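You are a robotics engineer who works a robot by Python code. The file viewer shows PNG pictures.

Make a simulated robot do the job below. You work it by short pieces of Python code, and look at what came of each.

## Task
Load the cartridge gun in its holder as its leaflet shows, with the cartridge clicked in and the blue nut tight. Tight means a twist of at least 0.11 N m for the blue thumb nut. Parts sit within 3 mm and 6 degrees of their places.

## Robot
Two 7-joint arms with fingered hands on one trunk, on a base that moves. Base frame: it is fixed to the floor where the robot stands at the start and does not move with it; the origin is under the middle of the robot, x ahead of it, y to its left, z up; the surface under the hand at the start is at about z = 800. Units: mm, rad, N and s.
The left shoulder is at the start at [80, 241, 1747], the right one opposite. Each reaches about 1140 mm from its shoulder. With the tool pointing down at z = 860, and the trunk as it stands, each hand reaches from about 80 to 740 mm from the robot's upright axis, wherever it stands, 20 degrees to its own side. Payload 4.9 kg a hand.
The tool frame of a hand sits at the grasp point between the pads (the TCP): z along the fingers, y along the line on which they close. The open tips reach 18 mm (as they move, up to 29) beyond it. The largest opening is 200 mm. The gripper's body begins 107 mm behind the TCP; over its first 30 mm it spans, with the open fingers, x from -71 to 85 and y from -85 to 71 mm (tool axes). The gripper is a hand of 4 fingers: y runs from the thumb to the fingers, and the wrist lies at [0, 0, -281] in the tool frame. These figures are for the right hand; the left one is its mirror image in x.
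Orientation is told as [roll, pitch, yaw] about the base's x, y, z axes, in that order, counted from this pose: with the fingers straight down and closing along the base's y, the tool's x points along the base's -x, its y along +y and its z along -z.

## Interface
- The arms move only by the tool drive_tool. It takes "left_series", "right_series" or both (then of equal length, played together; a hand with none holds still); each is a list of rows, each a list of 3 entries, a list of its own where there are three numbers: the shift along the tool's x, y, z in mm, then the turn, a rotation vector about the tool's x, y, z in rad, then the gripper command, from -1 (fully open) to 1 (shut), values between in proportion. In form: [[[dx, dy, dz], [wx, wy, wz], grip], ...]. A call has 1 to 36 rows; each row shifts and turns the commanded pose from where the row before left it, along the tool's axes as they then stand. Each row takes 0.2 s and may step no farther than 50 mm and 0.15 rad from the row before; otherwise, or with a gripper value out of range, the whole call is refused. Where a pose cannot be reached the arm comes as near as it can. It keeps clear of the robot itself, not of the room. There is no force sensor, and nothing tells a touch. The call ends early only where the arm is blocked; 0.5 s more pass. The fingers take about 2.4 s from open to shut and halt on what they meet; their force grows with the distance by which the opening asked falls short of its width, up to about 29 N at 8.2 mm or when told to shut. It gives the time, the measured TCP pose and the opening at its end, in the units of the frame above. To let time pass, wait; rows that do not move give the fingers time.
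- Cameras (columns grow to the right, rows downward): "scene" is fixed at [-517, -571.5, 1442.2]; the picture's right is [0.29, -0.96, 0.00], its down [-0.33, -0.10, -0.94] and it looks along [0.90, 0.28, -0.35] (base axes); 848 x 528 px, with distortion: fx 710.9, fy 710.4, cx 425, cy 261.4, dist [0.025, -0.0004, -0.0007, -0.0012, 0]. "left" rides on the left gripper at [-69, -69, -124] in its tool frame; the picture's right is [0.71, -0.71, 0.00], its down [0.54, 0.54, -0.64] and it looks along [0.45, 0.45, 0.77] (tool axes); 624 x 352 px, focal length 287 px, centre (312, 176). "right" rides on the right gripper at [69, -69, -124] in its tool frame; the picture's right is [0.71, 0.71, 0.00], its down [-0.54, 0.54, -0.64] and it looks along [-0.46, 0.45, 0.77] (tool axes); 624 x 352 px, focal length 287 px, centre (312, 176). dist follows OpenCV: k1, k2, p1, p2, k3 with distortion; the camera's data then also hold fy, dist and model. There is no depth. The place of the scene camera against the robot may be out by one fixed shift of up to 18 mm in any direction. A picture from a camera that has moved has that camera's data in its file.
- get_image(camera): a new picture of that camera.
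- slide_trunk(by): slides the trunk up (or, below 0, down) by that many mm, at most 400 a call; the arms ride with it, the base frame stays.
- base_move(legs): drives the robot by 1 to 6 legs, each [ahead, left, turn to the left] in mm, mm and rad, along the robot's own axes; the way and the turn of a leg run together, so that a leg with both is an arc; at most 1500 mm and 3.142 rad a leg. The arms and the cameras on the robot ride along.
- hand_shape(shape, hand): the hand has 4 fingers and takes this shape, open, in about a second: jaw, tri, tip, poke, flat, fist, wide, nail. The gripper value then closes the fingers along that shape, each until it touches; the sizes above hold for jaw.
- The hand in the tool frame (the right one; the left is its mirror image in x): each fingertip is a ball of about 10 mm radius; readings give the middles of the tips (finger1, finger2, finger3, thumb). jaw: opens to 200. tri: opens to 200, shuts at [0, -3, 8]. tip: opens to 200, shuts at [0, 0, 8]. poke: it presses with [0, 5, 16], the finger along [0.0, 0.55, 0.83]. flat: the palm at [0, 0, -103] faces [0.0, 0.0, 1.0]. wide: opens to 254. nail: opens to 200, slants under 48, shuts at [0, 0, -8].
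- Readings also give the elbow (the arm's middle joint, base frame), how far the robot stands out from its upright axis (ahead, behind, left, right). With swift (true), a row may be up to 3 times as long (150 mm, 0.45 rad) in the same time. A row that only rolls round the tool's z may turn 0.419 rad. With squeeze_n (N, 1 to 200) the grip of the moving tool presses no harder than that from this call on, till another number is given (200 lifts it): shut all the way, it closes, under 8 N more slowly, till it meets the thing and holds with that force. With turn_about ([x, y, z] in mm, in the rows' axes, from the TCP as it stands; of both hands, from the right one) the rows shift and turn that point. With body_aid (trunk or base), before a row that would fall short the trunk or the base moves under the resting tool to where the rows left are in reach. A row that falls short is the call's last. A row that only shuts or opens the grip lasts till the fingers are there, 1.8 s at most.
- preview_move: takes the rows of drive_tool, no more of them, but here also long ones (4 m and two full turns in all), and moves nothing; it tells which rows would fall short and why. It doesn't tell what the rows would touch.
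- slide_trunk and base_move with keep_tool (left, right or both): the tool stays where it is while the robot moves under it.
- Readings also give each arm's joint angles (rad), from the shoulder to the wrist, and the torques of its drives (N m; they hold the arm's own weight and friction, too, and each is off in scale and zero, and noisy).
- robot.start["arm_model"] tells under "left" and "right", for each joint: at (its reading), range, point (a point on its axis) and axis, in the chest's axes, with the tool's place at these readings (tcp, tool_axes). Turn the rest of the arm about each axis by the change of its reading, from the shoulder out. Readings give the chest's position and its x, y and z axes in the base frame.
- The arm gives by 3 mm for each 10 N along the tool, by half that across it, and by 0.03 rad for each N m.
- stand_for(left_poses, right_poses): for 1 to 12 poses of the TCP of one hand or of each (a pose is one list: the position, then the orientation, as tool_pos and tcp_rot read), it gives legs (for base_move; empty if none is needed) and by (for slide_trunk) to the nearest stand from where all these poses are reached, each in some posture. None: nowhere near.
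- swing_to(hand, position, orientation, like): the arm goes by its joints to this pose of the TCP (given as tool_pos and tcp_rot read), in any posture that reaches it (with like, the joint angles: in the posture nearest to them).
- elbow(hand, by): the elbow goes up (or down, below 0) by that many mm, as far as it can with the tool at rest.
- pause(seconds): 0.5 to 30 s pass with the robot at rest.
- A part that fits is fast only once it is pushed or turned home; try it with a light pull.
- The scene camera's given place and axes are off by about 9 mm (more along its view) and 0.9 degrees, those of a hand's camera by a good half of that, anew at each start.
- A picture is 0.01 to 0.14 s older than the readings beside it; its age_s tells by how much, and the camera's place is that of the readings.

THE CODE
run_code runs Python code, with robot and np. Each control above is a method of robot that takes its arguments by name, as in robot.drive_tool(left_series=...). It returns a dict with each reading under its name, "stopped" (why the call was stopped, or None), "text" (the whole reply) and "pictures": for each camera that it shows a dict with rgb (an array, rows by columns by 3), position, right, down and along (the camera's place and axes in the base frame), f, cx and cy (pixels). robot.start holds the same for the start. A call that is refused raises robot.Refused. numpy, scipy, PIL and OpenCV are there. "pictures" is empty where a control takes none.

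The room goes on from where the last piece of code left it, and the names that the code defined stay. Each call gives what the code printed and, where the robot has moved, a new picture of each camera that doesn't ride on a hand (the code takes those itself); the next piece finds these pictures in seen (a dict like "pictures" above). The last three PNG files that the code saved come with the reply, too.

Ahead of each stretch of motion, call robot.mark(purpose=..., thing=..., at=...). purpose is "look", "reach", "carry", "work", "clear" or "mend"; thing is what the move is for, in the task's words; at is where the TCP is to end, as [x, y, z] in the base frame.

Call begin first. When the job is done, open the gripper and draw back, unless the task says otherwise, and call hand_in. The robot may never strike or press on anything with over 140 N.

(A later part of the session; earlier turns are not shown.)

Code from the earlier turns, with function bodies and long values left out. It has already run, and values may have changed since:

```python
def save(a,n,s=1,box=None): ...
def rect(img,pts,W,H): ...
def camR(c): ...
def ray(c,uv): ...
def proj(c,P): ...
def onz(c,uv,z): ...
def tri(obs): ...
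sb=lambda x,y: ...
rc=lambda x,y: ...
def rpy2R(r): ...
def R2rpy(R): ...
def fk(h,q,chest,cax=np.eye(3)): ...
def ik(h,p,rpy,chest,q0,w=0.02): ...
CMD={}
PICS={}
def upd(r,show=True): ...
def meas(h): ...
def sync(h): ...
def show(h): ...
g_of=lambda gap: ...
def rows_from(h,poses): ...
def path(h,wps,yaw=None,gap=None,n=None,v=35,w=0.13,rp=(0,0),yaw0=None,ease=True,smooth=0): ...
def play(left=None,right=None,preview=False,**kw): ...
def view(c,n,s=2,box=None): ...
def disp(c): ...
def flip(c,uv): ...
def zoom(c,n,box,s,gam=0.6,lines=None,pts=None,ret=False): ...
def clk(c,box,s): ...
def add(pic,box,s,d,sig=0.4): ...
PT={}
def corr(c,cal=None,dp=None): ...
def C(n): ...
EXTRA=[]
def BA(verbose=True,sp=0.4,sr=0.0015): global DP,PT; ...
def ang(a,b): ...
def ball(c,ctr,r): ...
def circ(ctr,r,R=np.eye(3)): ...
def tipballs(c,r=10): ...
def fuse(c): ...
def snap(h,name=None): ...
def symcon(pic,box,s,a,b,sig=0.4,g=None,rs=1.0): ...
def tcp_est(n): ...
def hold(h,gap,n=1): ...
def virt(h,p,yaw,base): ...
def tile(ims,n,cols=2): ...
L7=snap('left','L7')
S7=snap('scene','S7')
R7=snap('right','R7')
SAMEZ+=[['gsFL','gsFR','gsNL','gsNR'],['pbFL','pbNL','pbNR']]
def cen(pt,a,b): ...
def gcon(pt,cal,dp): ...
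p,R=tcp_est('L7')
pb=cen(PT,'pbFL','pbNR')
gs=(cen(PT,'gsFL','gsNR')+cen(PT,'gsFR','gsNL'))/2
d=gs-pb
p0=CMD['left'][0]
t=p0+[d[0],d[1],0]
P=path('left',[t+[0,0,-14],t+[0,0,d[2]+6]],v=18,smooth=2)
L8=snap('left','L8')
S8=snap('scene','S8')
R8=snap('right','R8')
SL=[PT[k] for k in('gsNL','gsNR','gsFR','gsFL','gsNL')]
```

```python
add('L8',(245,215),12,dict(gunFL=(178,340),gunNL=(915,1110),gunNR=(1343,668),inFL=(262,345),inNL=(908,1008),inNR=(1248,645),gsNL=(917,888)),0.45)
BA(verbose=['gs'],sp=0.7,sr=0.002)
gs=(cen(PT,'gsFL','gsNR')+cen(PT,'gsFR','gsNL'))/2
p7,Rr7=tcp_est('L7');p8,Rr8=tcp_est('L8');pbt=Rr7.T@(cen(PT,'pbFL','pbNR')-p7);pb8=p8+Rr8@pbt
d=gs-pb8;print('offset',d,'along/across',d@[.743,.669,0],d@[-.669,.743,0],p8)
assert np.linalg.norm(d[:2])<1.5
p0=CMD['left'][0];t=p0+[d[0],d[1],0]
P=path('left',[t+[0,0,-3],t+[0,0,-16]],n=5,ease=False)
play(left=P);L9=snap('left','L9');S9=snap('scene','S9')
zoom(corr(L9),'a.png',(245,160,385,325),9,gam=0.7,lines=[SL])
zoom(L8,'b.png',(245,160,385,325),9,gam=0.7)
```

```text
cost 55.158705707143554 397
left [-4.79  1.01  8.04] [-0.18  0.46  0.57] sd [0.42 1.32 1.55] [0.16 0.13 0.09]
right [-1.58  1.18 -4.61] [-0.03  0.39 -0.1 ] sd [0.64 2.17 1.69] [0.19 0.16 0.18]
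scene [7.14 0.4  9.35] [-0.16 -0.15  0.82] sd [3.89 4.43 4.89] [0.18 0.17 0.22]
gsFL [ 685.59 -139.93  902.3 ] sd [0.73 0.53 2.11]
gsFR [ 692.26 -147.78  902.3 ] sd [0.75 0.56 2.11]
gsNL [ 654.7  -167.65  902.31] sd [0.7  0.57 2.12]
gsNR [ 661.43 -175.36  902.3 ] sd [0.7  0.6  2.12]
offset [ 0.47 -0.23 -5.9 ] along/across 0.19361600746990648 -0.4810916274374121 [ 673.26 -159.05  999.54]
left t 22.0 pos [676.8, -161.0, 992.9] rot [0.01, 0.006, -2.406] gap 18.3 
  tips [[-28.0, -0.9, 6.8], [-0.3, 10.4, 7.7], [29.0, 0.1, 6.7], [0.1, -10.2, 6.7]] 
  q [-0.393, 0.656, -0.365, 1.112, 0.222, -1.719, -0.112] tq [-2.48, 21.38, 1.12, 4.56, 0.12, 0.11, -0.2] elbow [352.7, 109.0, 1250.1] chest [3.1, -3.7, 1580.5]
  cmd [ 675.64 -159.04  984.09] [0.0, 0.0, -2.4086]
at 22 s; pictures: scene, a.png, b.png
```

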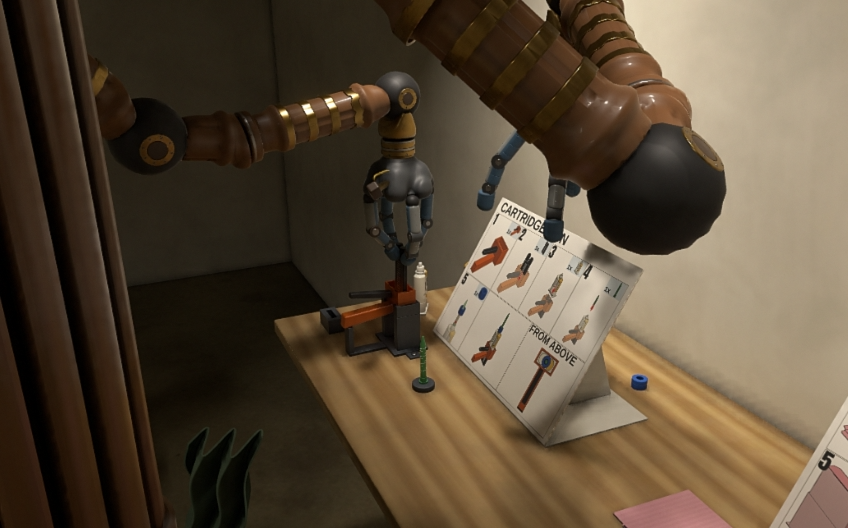

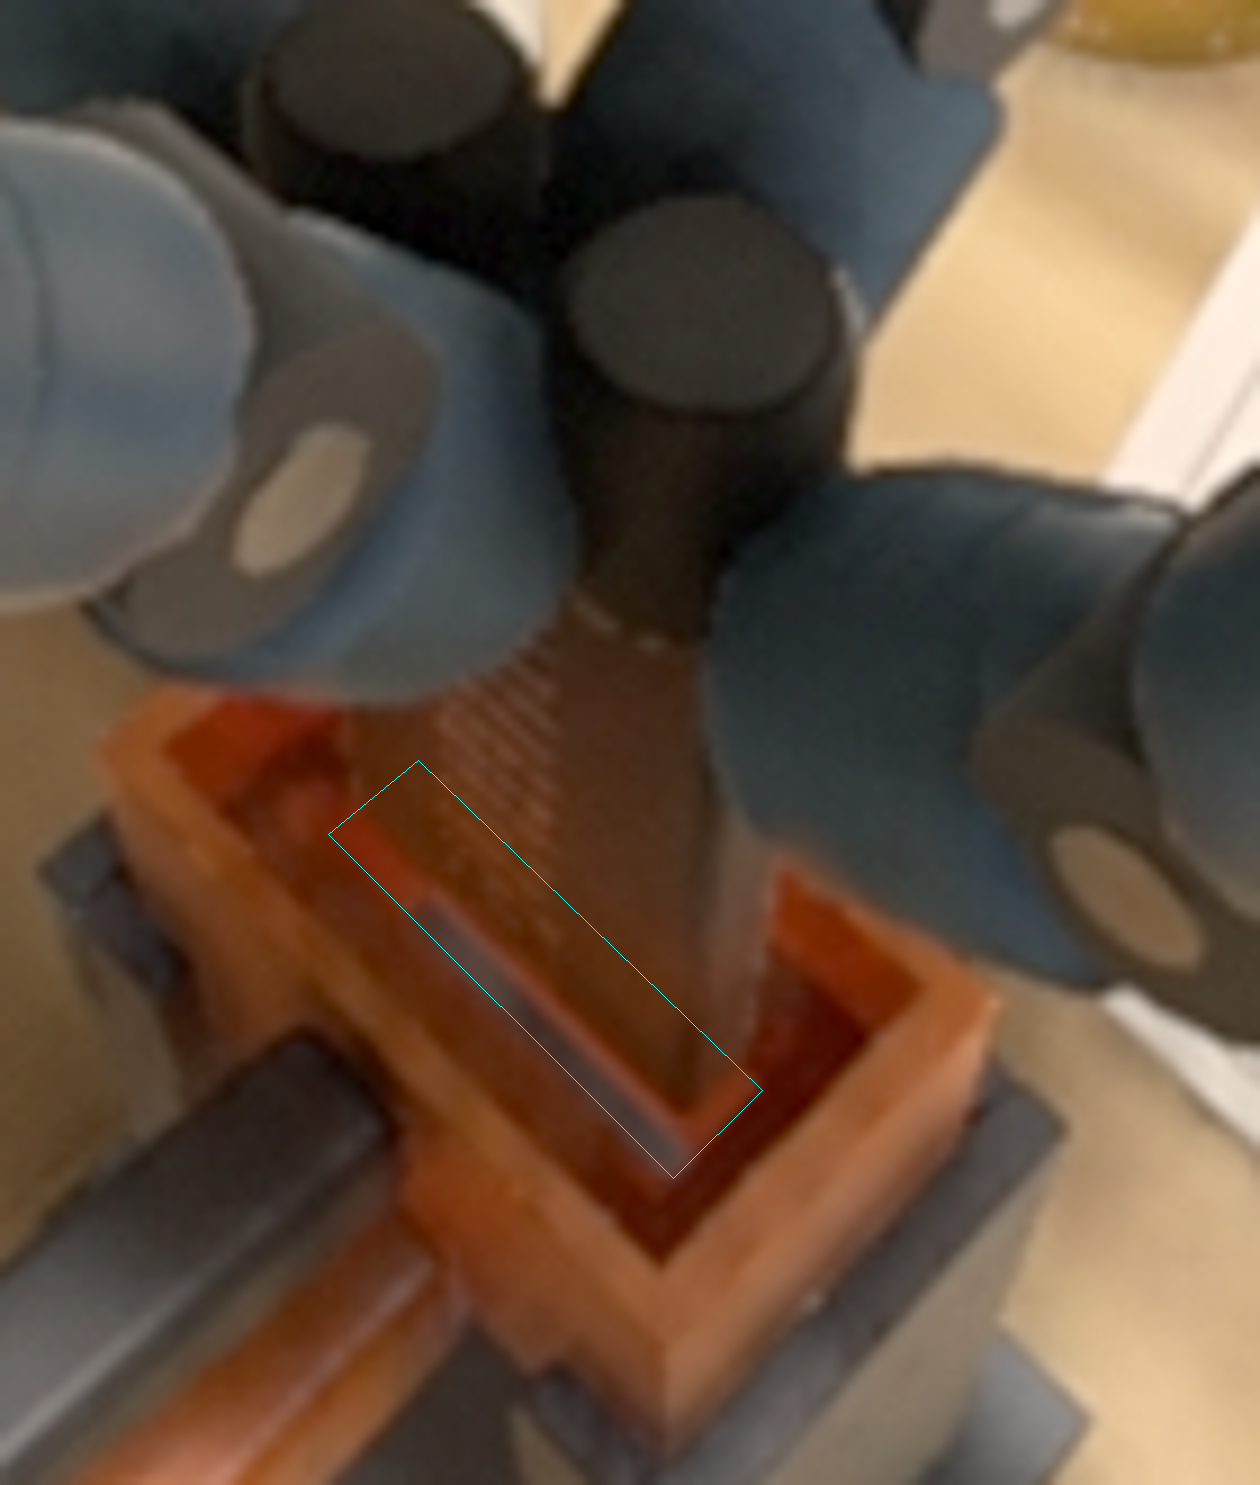

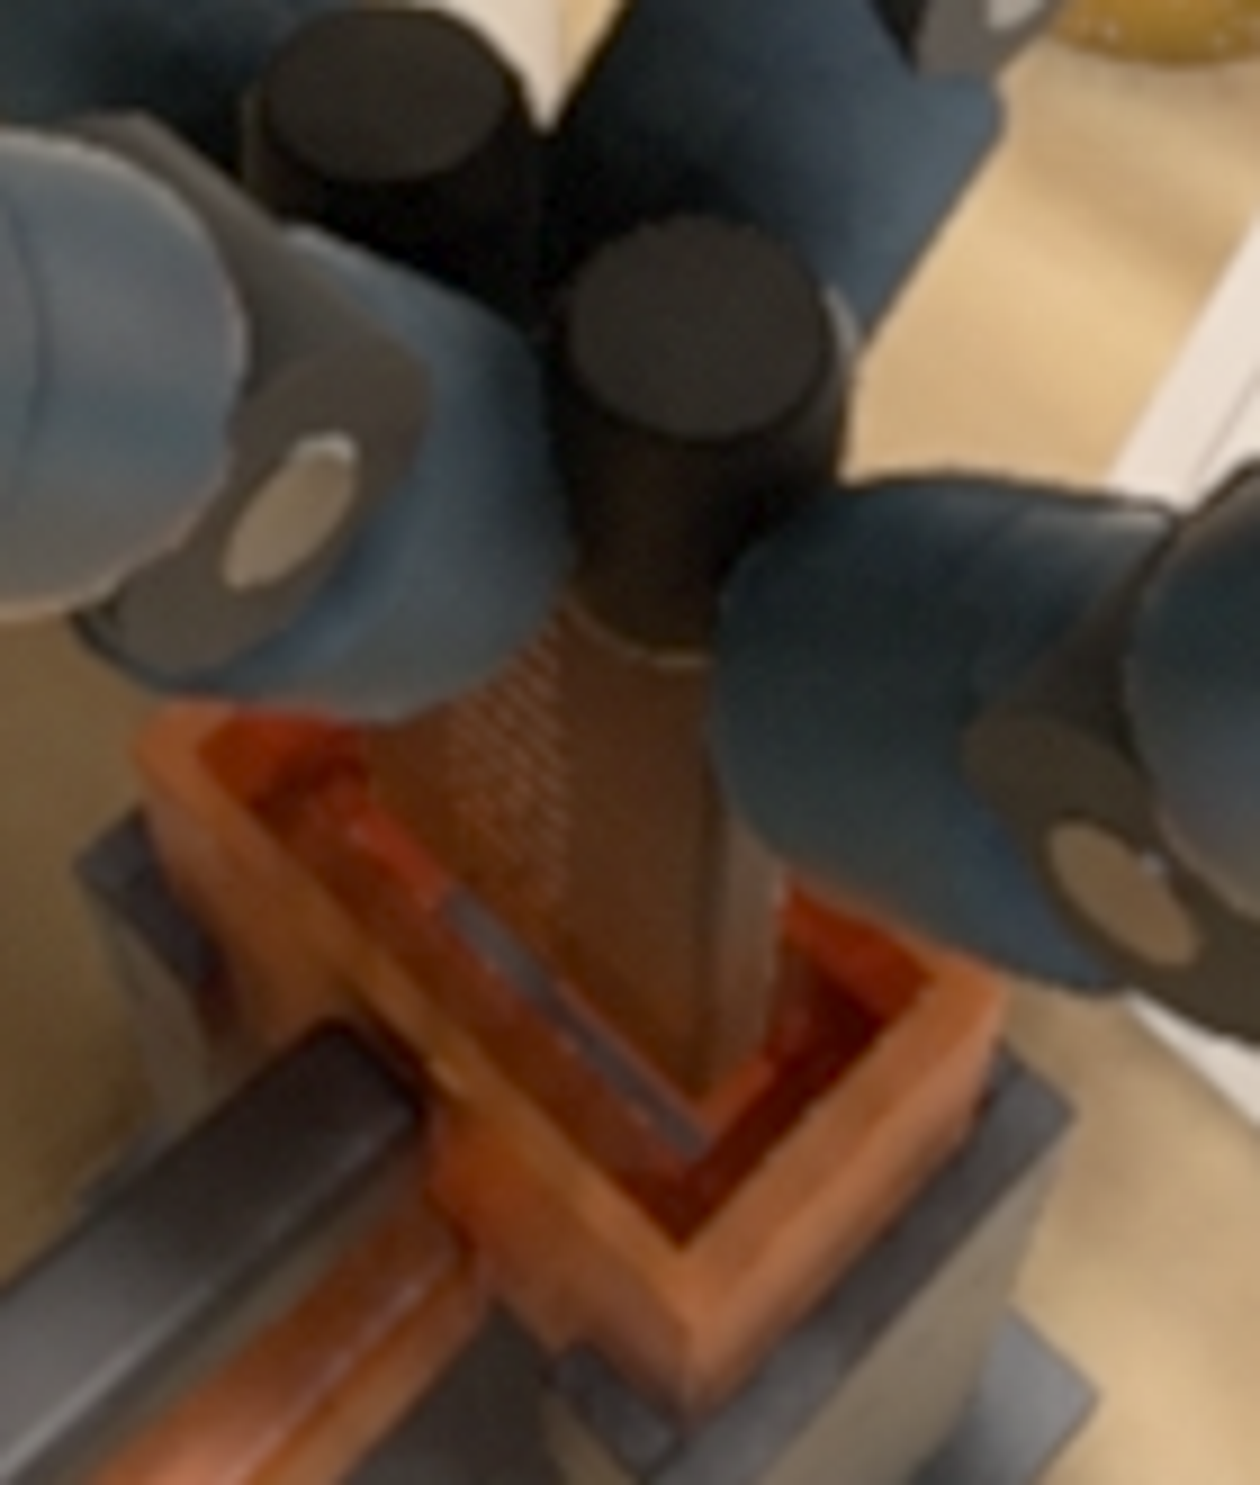

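```python
add('L9',(245,160),9,dict(gunFL=(97,750),gunNL=(668,1338),gunNR=(1002,1000),inFL=(162,752),inNL=(660,1268),inNR=(928,985)),0.45)
BA(verbose=['gs'],sp=0.7,sr=0.002)
SL=[PT[k] for k in('gsNL','gsNR','gsFR','gsFL','gsNL')]
zoom(C('L9'),'a.png',(270,230,345,300),20,gam=0.55)
zoom(C('L8'),'b.png',(270,230,345,300),20,gam=0.55)
zoom(S9,'c.png',(370,235,425,310),18,gam=0.6)
```

```text
cost 58.967869511062325 415
left [-4.8   0.91  7.91] [-0.2   0.46  0.56] sd [0.42 1.31 1.55] [0.16 0.13 0.09]
right [-1.55  1.31 -4.56] [-0.03  0.39 -0.11] sd [0.63 2.16 1.66] [0.19 0.16 0.18]
scene [7.26 0.42 9.59] [-0.15 -0.15  0.8 ] sd [3.88 4.42 4.77] [0.18 0.17 0.22]
gsFL [ 685.63 -139.93  902.43] sd [0.72 0.48 2.09]
gsFR [ 692.31 -147.76  902.43] sd [0.74 0.51 2.09]
gsNL [ 654.77 -167.64  902.43] sd [0.69 0.51 2.1 ]
gsNR [ 661.49 -175.34  902.43] sd [0.69 0.53 2.1 ]
at 22 s; pictures: a.png, b.png, c.png
```

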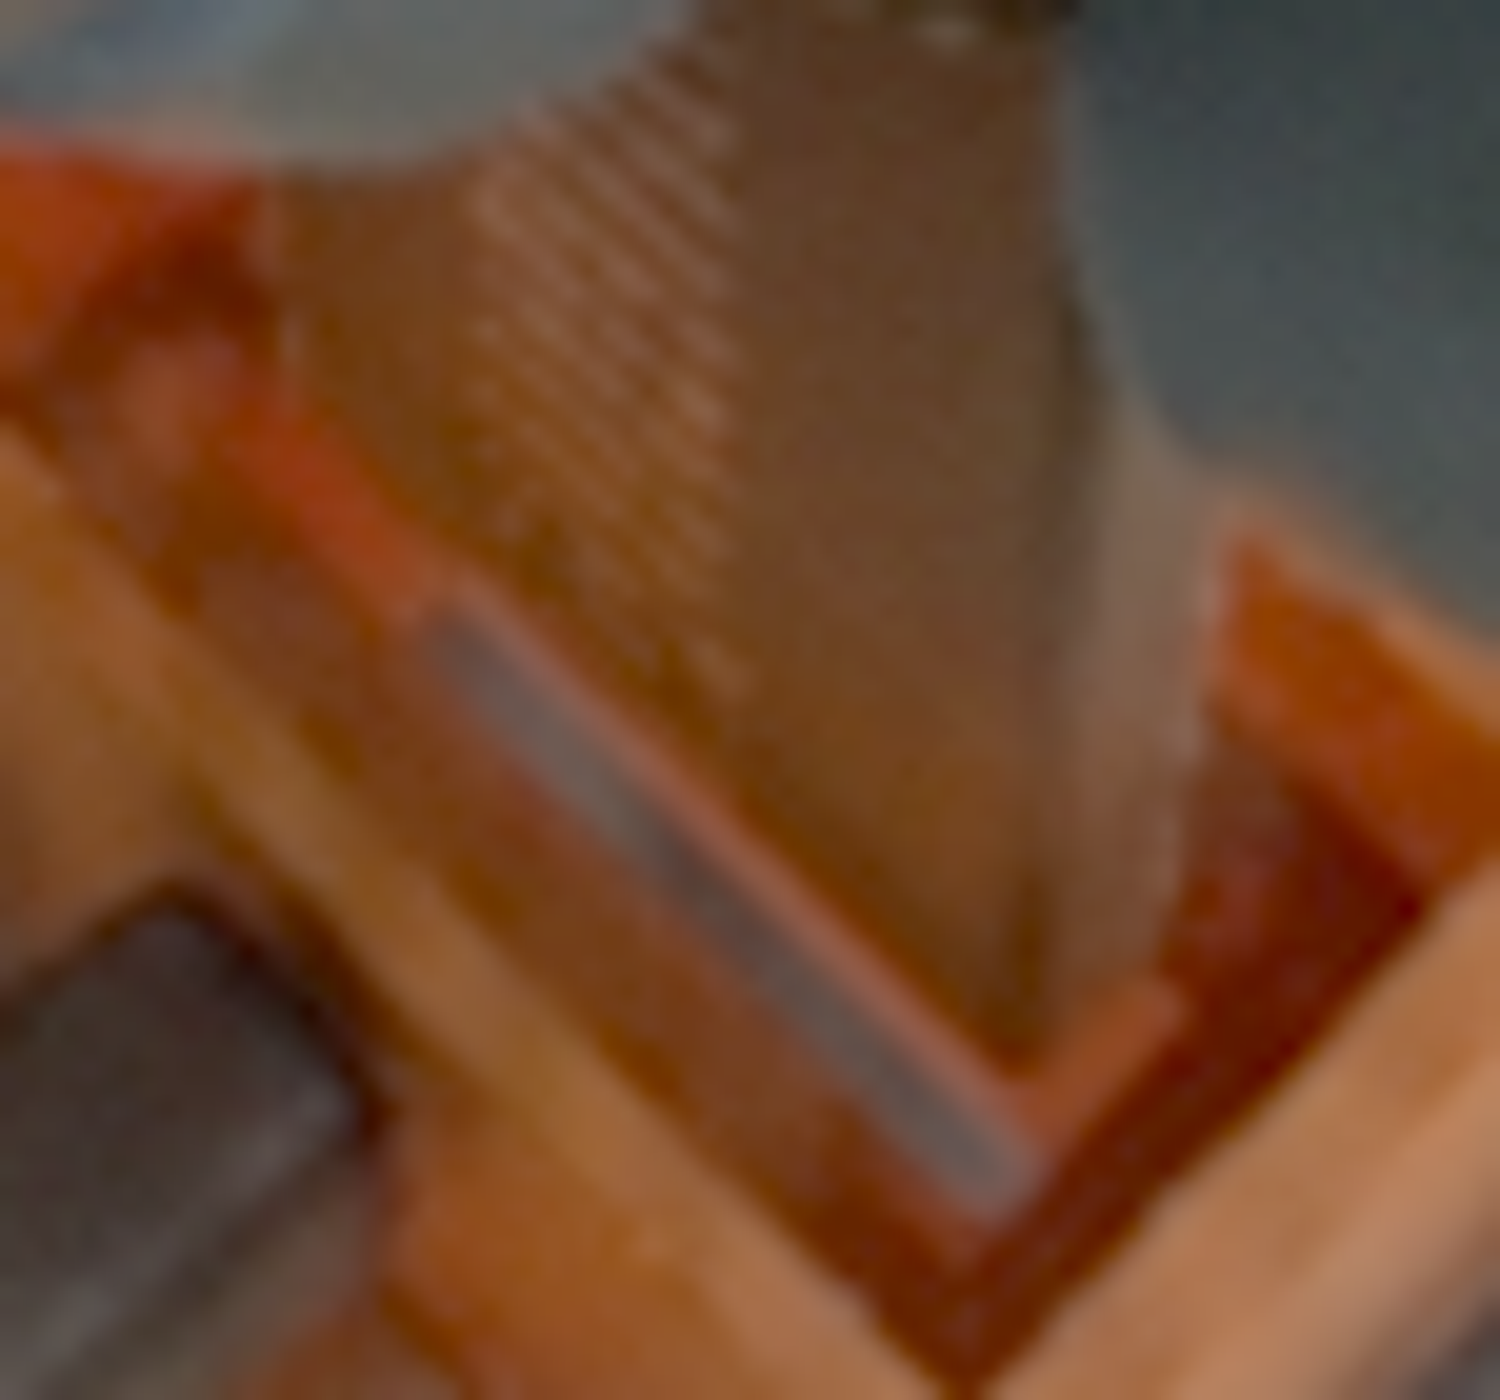

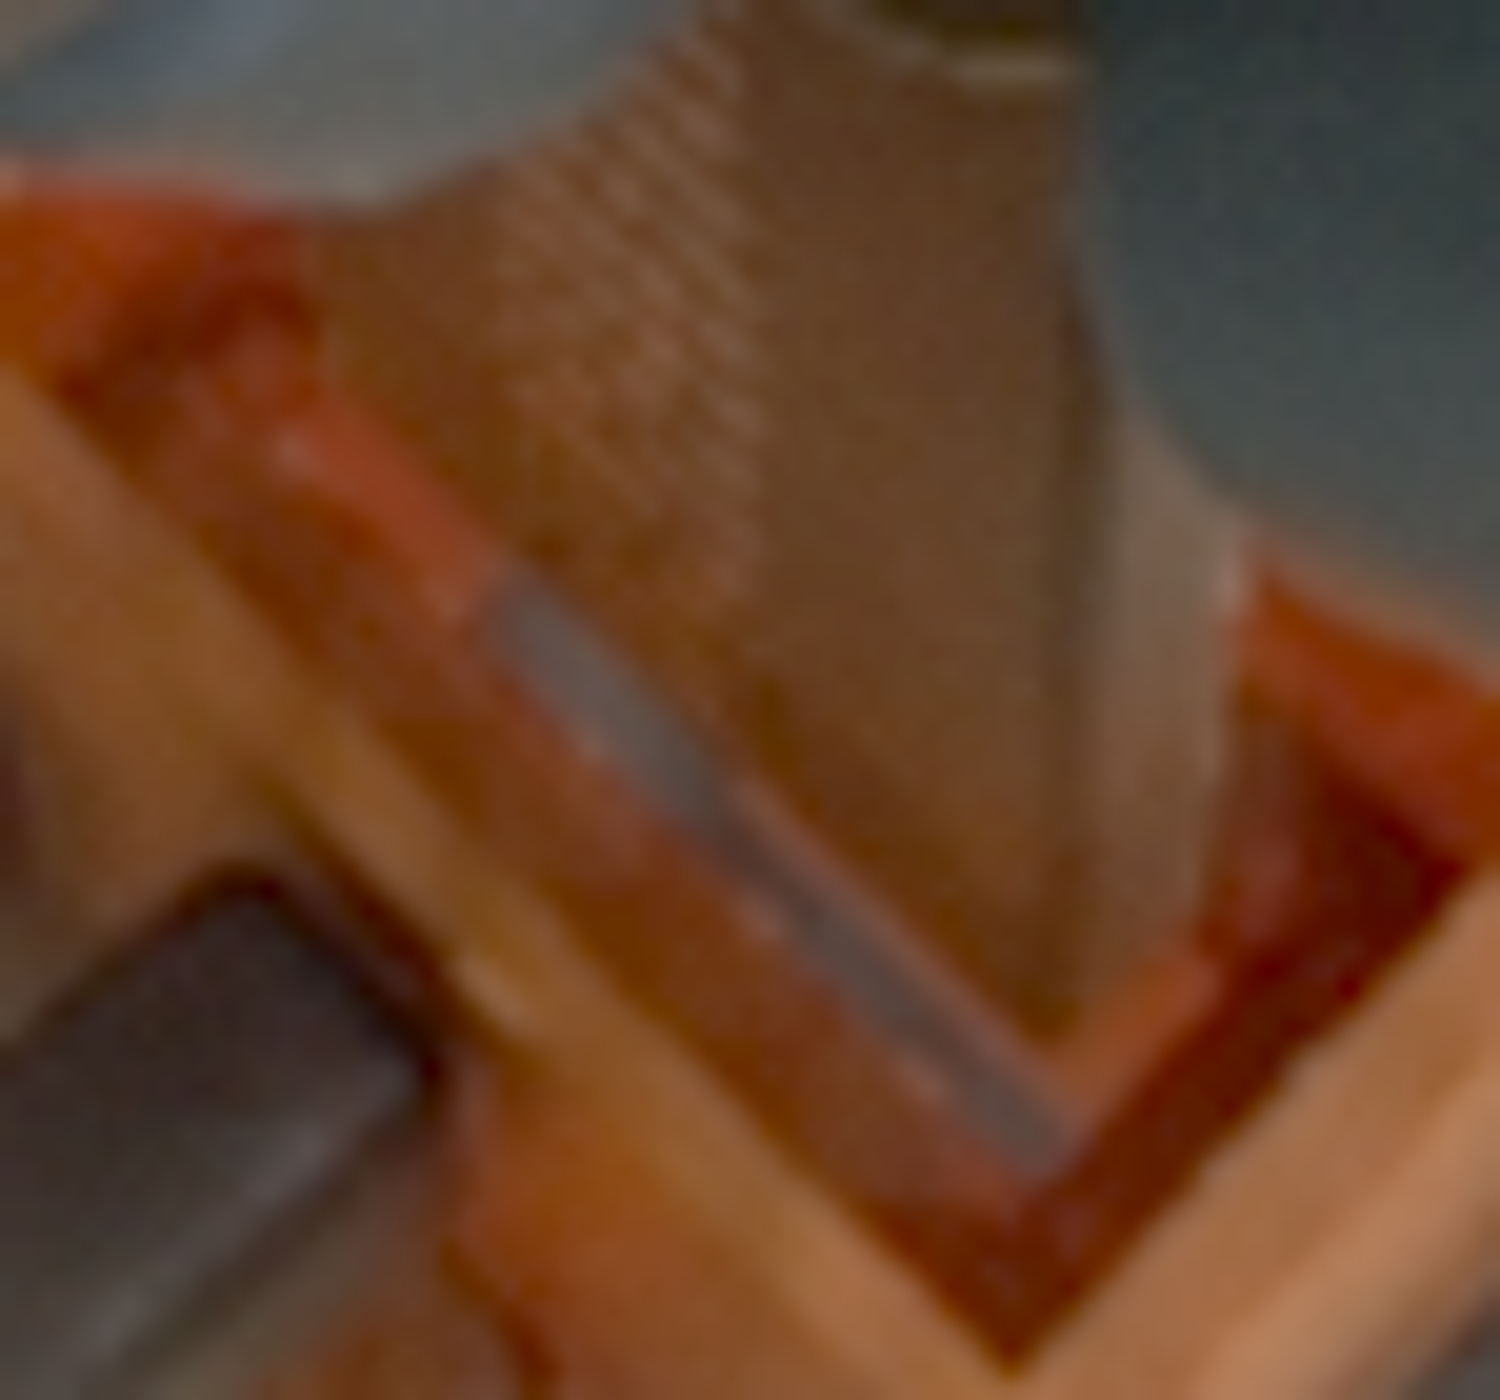

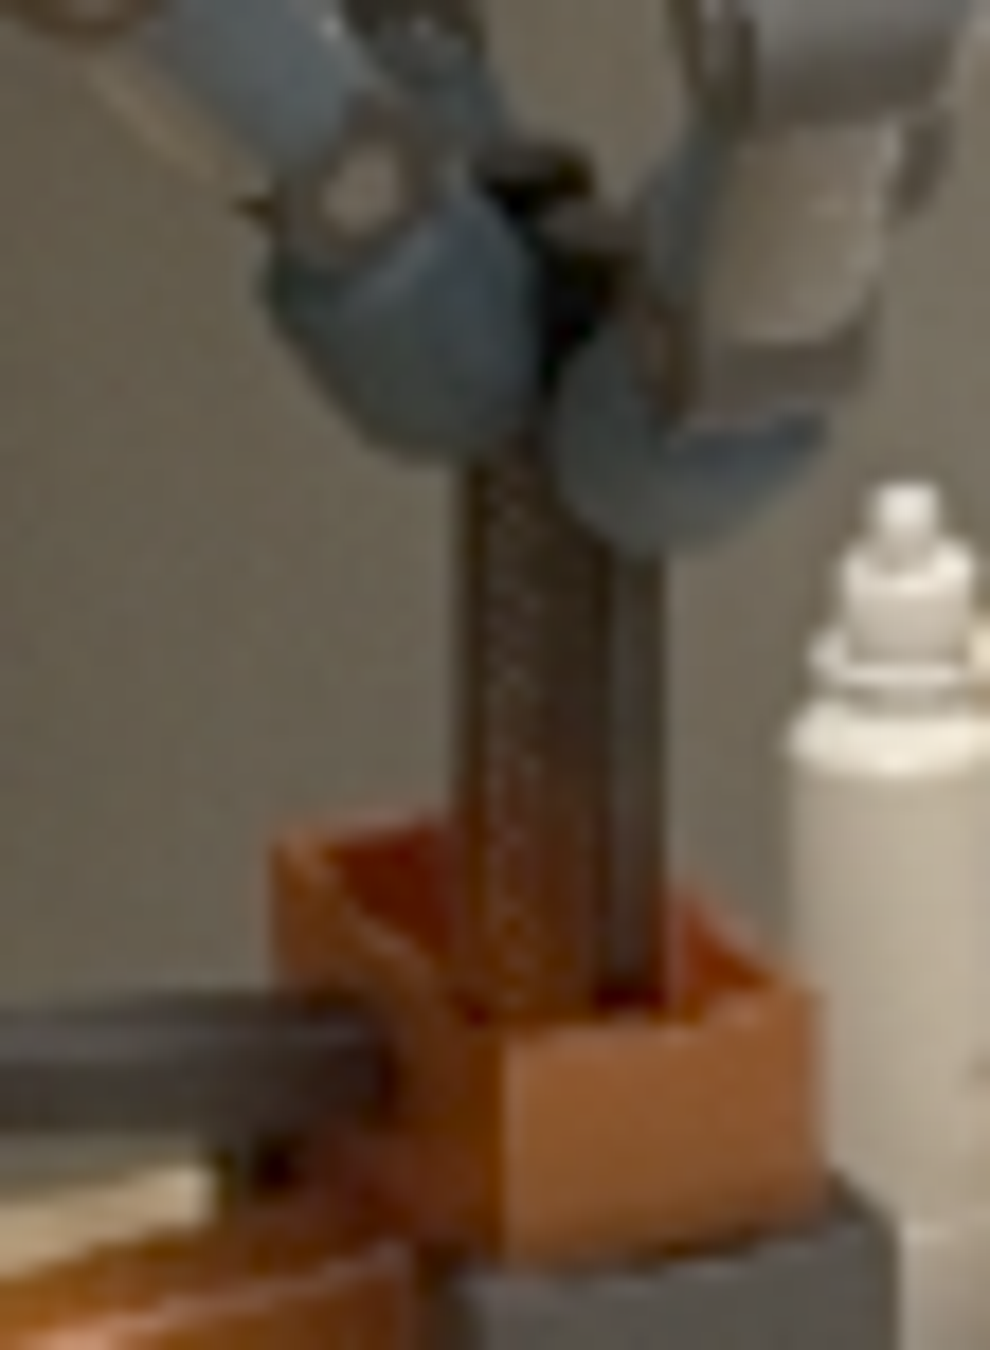

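```python
gs=(cen(PT,'gsFL','gsNR')+cen(PT,'gsFR','gsNL'))/2
U=np.array([np.cos(np.radians(42)),np.sin(np.radians(42)),0]);V=np.array([-U[1],U[0],0])
def uvz(p,o=None):d=np.array(p)-(gs if o is None else o);return np.array([d@U,d@V,d[2]])
k=clk(C('L9'),(270,230),20)
q=[onz(*k(*a),gs[2]) for a in[(303,392),(1025,1078),(1152,962)]]
print([uvz(x) for x in q]);m=(q[0]+q[2])/2;p9,Rr9=tcp_est('L9');print(uvz(m),'tool',Rr9.T@(m-p9),'before',pbt,'tcp',p9,p8,R2rpy(Rr9),R2rpy(Rr8))
print([uvz(onz(*k(*a),gs[2])) for a in[(225,440),(985,1235),(1190,1010)]])
k=clk(C('L8'),(270,230),20)
for dz in(3,6,9):print(dz,[uvz(onz(*k(*a),gs[2]+dz)) for a in[(330,372),(1062,1045),(1195,925)]])
```

```text
[array([20.19,  1.9 ,  0.  ]), array([-18.47,   1.26,   0.  ]), array([-18.82,  -5.08,   0.  ])]
[ 0.68 -1.59  0.  ] tool [ 0.35 -3.04 90.4 ] before [ 0.8  -1.63 91.33] tcp [ 676.02 -160.5   992.85] [ 673.26 -159.05  999.54] [ 0.01  0.   -2.4 ] [ 0.    0.   -2.41]
[array([20.83,  5.39,  0.  ]), array([-21.31,   6.27,   0.  ]), array([-21.01,  -4.76,   0.  ])]
3 [array([20.42,  2.98,  3.  ]), array([-18.89,   1.8 ,   3.  ]), array([-19.33,  -4.96,   3.  ])]
6 [array([19.15,  3.79,  6.  ]), array([-19.61,   2.63,   6.  ]), array([-20.04,  -4.03,   6.  ])]
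9 [array([17.88,  4.61,  9.  ]), array([-20.33,   3.46,   9.  ]), array([-20.75,  -3.1 ,   9.  ])]
at 22 s; pictures: none, as the robot has not moved
```

```python
robot.mark(purpose='mend',thing='plunger',at=[674,-158,996])
p0=CMD['left'][0]
P=path('left',[p0+[0,0,11.5]+0.5*V],n=3)
play(left=P);L10=snap('left','L10');S10=snap('scene','S10');R10=snap('right','R10')
zoom(corr(L10),'a.png',(245,160,385,325),9,gam=0.7)
zoom(corr(L10),'b.png',(270,230,345,300),20,gam=0.55)
zoom(R10,'c.png',(245,80,310,150),14,gam=0.6)
```

```text
left t 23.1 pos [674.6, -160.0, 994.2] rot [0.004, 0.001, -2.405] gap 16.7 
  tips [[-27.4, -1.2, 8.0], [0.1, 10.4, 7.7], [29.7, -1.0, 7.2], [0.1, -10.2, 6.7]] 
  q [-0.391, 0.651, -0.367, 1.129, 0.222, -1.735, -0.11] tq [-1.19, 34.68, 2.77, 12.31, -0.21, 0.0, -0.2] elbow [353.3, 114.1, 1247.0] chest [5.8, -5.9, 1578.1]
  cmd [ 675.31 -158.67  995.59] [0.0, 0.0, -2.4086]
at 23 s; pictures: scene, a.png, b.png, c.png
```

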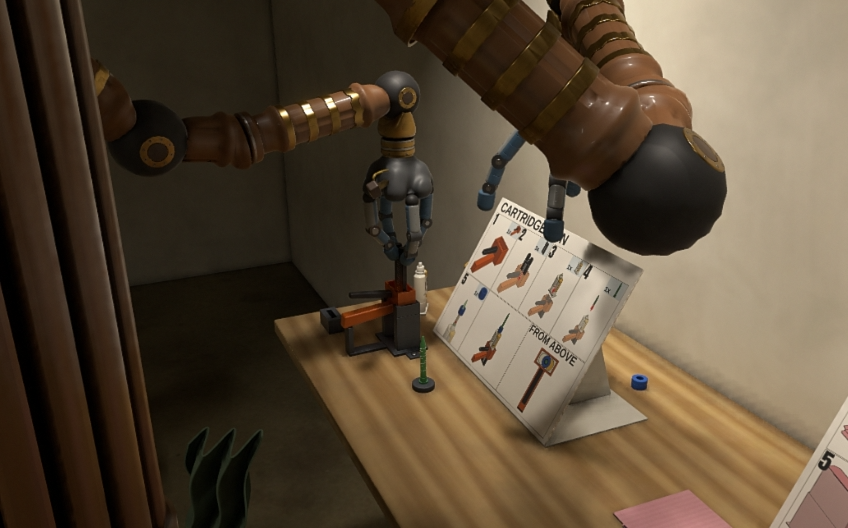

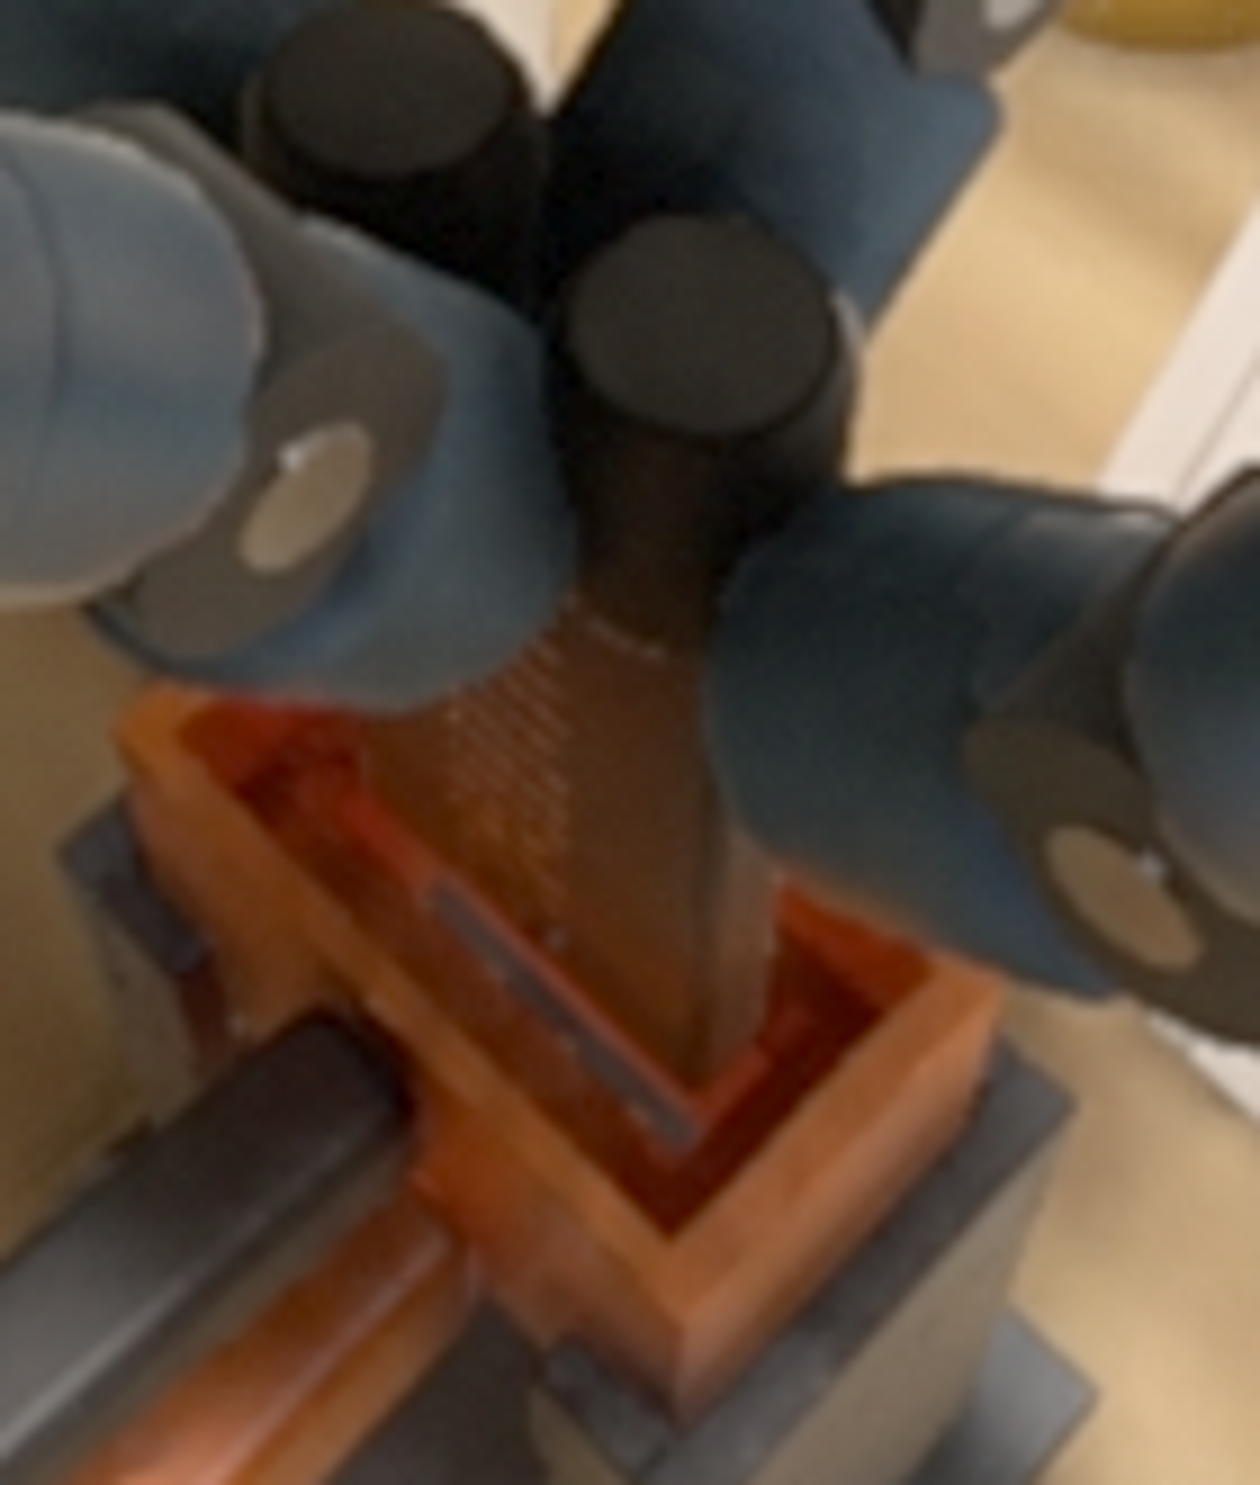

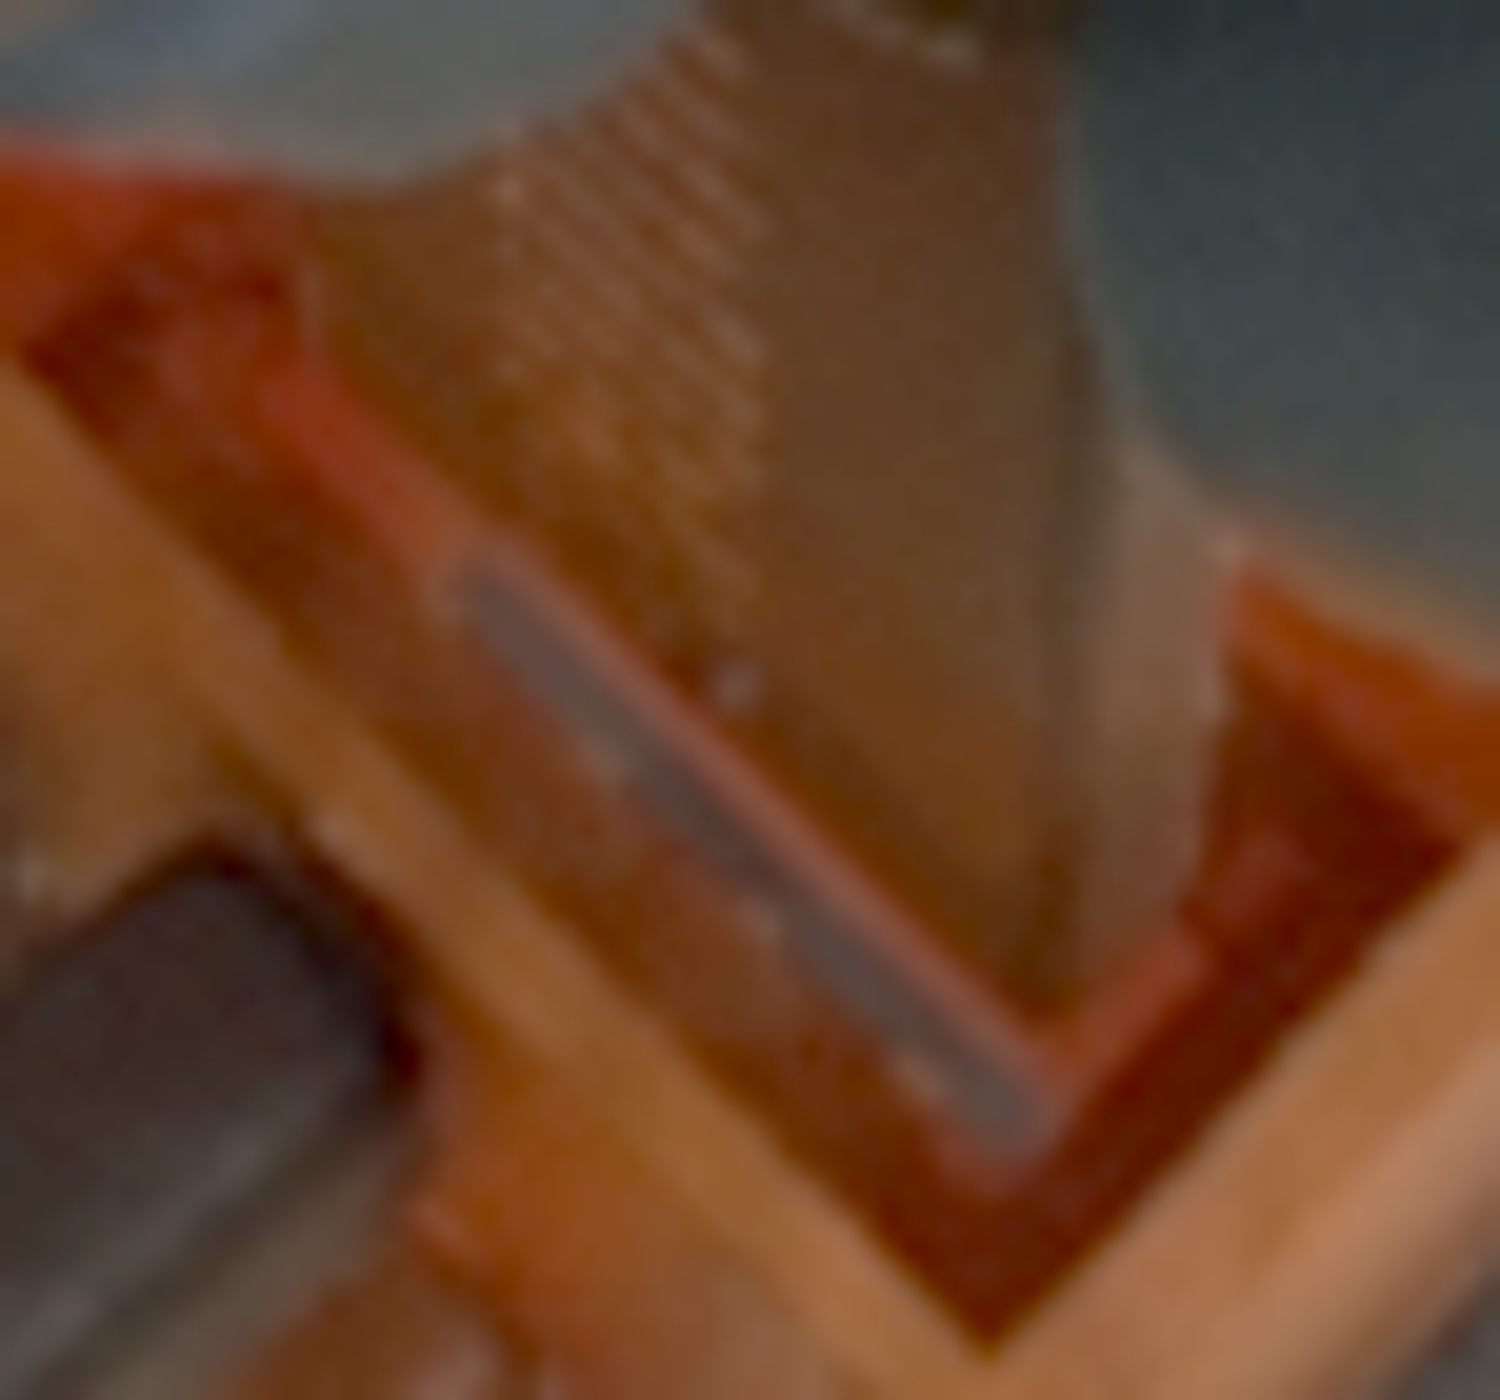

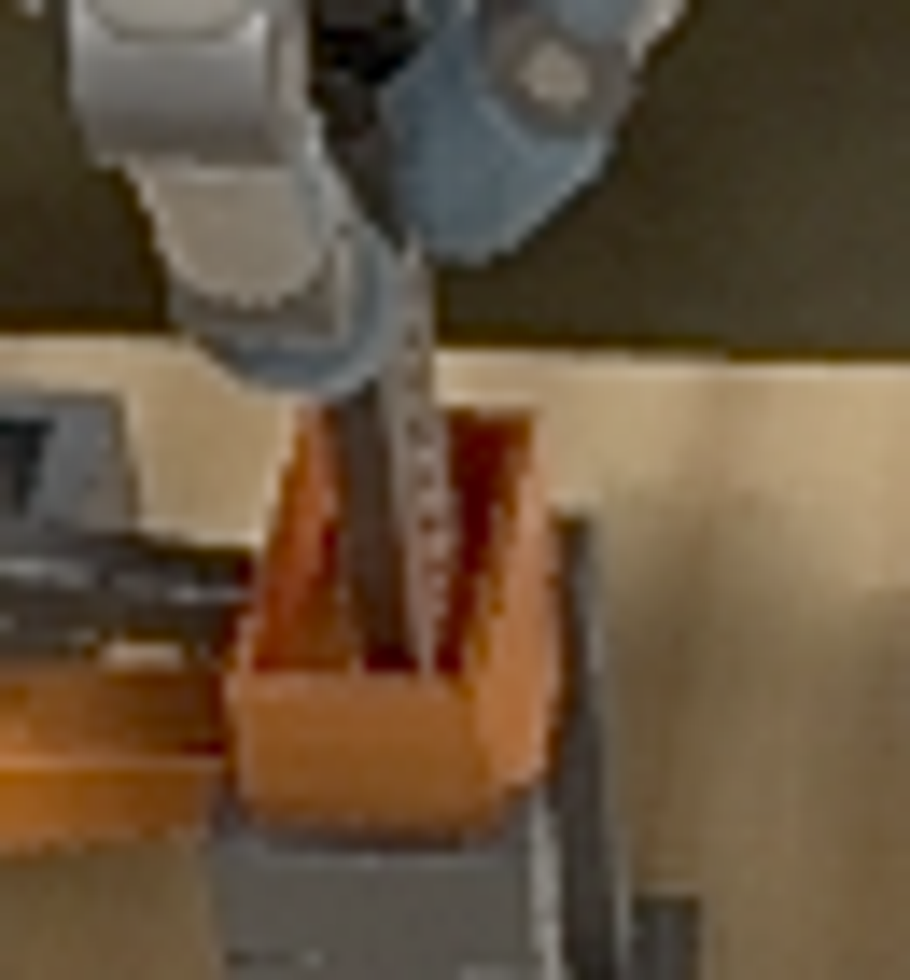

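```python
add('L10',(245,160),9,dict(gunFL=(112,732),gunNL=(680,1318),gunNR=(1005,985),inFL=(178,735),inNL=(670,1243),inNR=(935,968)),0.45)
BA(verbose=['gs'],sp=0.7,sr=0.002)
gs=(cen(PT,'gsFL','gsNR')+cen(PT,'gsFR','gsNL'))/2
k=clk(C('L10'),(270,230),20)
for dz in(0,1.5,3):print(dz,[uvz(onz(*k(*a),gs[2]+dz)) for a in[(325,352),(1058,1030),(1185,915)]])
print('slot',[uvz(onz(*k(*a),gs[2])) for a in[(250,400),(1005,1185),(1215,965)]])
for n in('L7','L8','L9','L10'):print(n,tcp_est(n)[0],np.round(R2rpy(tcp_est(n)[1]),4).tolist(),PICS[n]['cmd'][0],tcp_est(n)[0]-PICS[n]['cmd'][0])
```

```text
cost 60.217020132346136 433
left [-4.8   0.88  7.83] [-0.21  0.46  0.55] sd [0.42 1.31 1.55] [0.16 0.13 0.09]
right [-1.53  1.3  -4.55] [-0.03  0.38 -0.11] sd [0.63 2.14 1.65] [0.19 0.16 0.18]
scene [7.36 0.55 9.62] [-0.15 -0.16  0.8 ] sd [3.88 4.4  4.72] [0.18 0.17 0.22]
gsFL [ 685.64 -139.96  902.48] sd [0.72 0.45 2.08]
gsFR [ 692.32 -147.79  902.48] sd [0.74 0.47 2.08]
gsNL [ 654.79 -167.66  902.49] sd [0.68 0.47 2.08]
gsNR [ 661.5  -175.36  902.49] sd [0.68 0.5  2.08]
0 [array([20.48,  1.86,  0.  ]), array([-18.72,   0.84,   0.  ]), array([-19.12,  -5.56,   0.  ])]
1.5 [array([19.84,  2.27,  1.5 ]), array([-19.08,   1.26,   1.5 ]), array([-19.48,  -5.1 ,   1.5 ])]
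3 [array([19.2 ,  2.68,  3.  ]), array([-19.44,   1.68,   3.  ]), array([-19.83,  -4.63,   3.  ])]
slot [array([21.05,  5.31,  0.  ]), array([-21.22,   6.23,   0.  ]), array([-21.17,  -4.97,   0.  ])]
L7 [ 686.91  -95.41 1044.52] [0.0027, -0.0004, -2.4044] [ 688.  -95. 1045.] [-1.09 -0.41 -0.48]
L8 [ 673.57 -159.04  999.54] [0.0033, 0.001, -2.4053] [ 675.18 -158.81 1000.09] [-1.61 -0.22 -0.54]
L9 [ 676.09 -160.53  992.85] [0.0097, 0.0045, -2.405] [ 675.64 -159.04  984.09] [ 0.44 -1.49  8.77]
L10 [ 674.53 -159.76  994.33] [0.0041, 0.0007, -2.4058] [ 675.31 -158.67  995.59] [-0.78 -1.09 -1.26]
at 23 s; pictures: none, as the robot has not moved
```

```python
robot.mark(purpose='carry',thing='plunger',at=[674,-157,940])
p0=CMD['left'][0];t=p0+2.3*V-0.3*U
P=[(t+[0,0,dz],CMD['left'][1],1.) for dz in(1.5,1.5,0,-3,-6)]
play(left=P);L11=snap('left','L11')
zoom(corr(L11),'a.png',(245,160,385,325),9,gam=0.7)
```

```text
left t 24.6 pos [674.7, -158.9, 993.6] rot [0.008, 0.002, -2.405] gap 18.4 
  tips [[-27.9, -1.0, 7.1], [0.1, 10.4, 7.7], [29.7, -1.0, 7.2], [0.1, -10.2, 6.7]] 
  q [-0.389, 0.648, -0.365, 1.129, 0.22, -1.73, -0.112] tq [-2.47, 28.26, 1.95, 8.54, 0.05, -0.3, -0.12] elbow [352.1, 114.7, 1247.4] chest [4.9, -4.1, 1579.8]
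  cmd [ 673.55 -157.16  989.59] [0.0, 0.0, -2.4086]
at 25 s; pictures: scene, a.png
```

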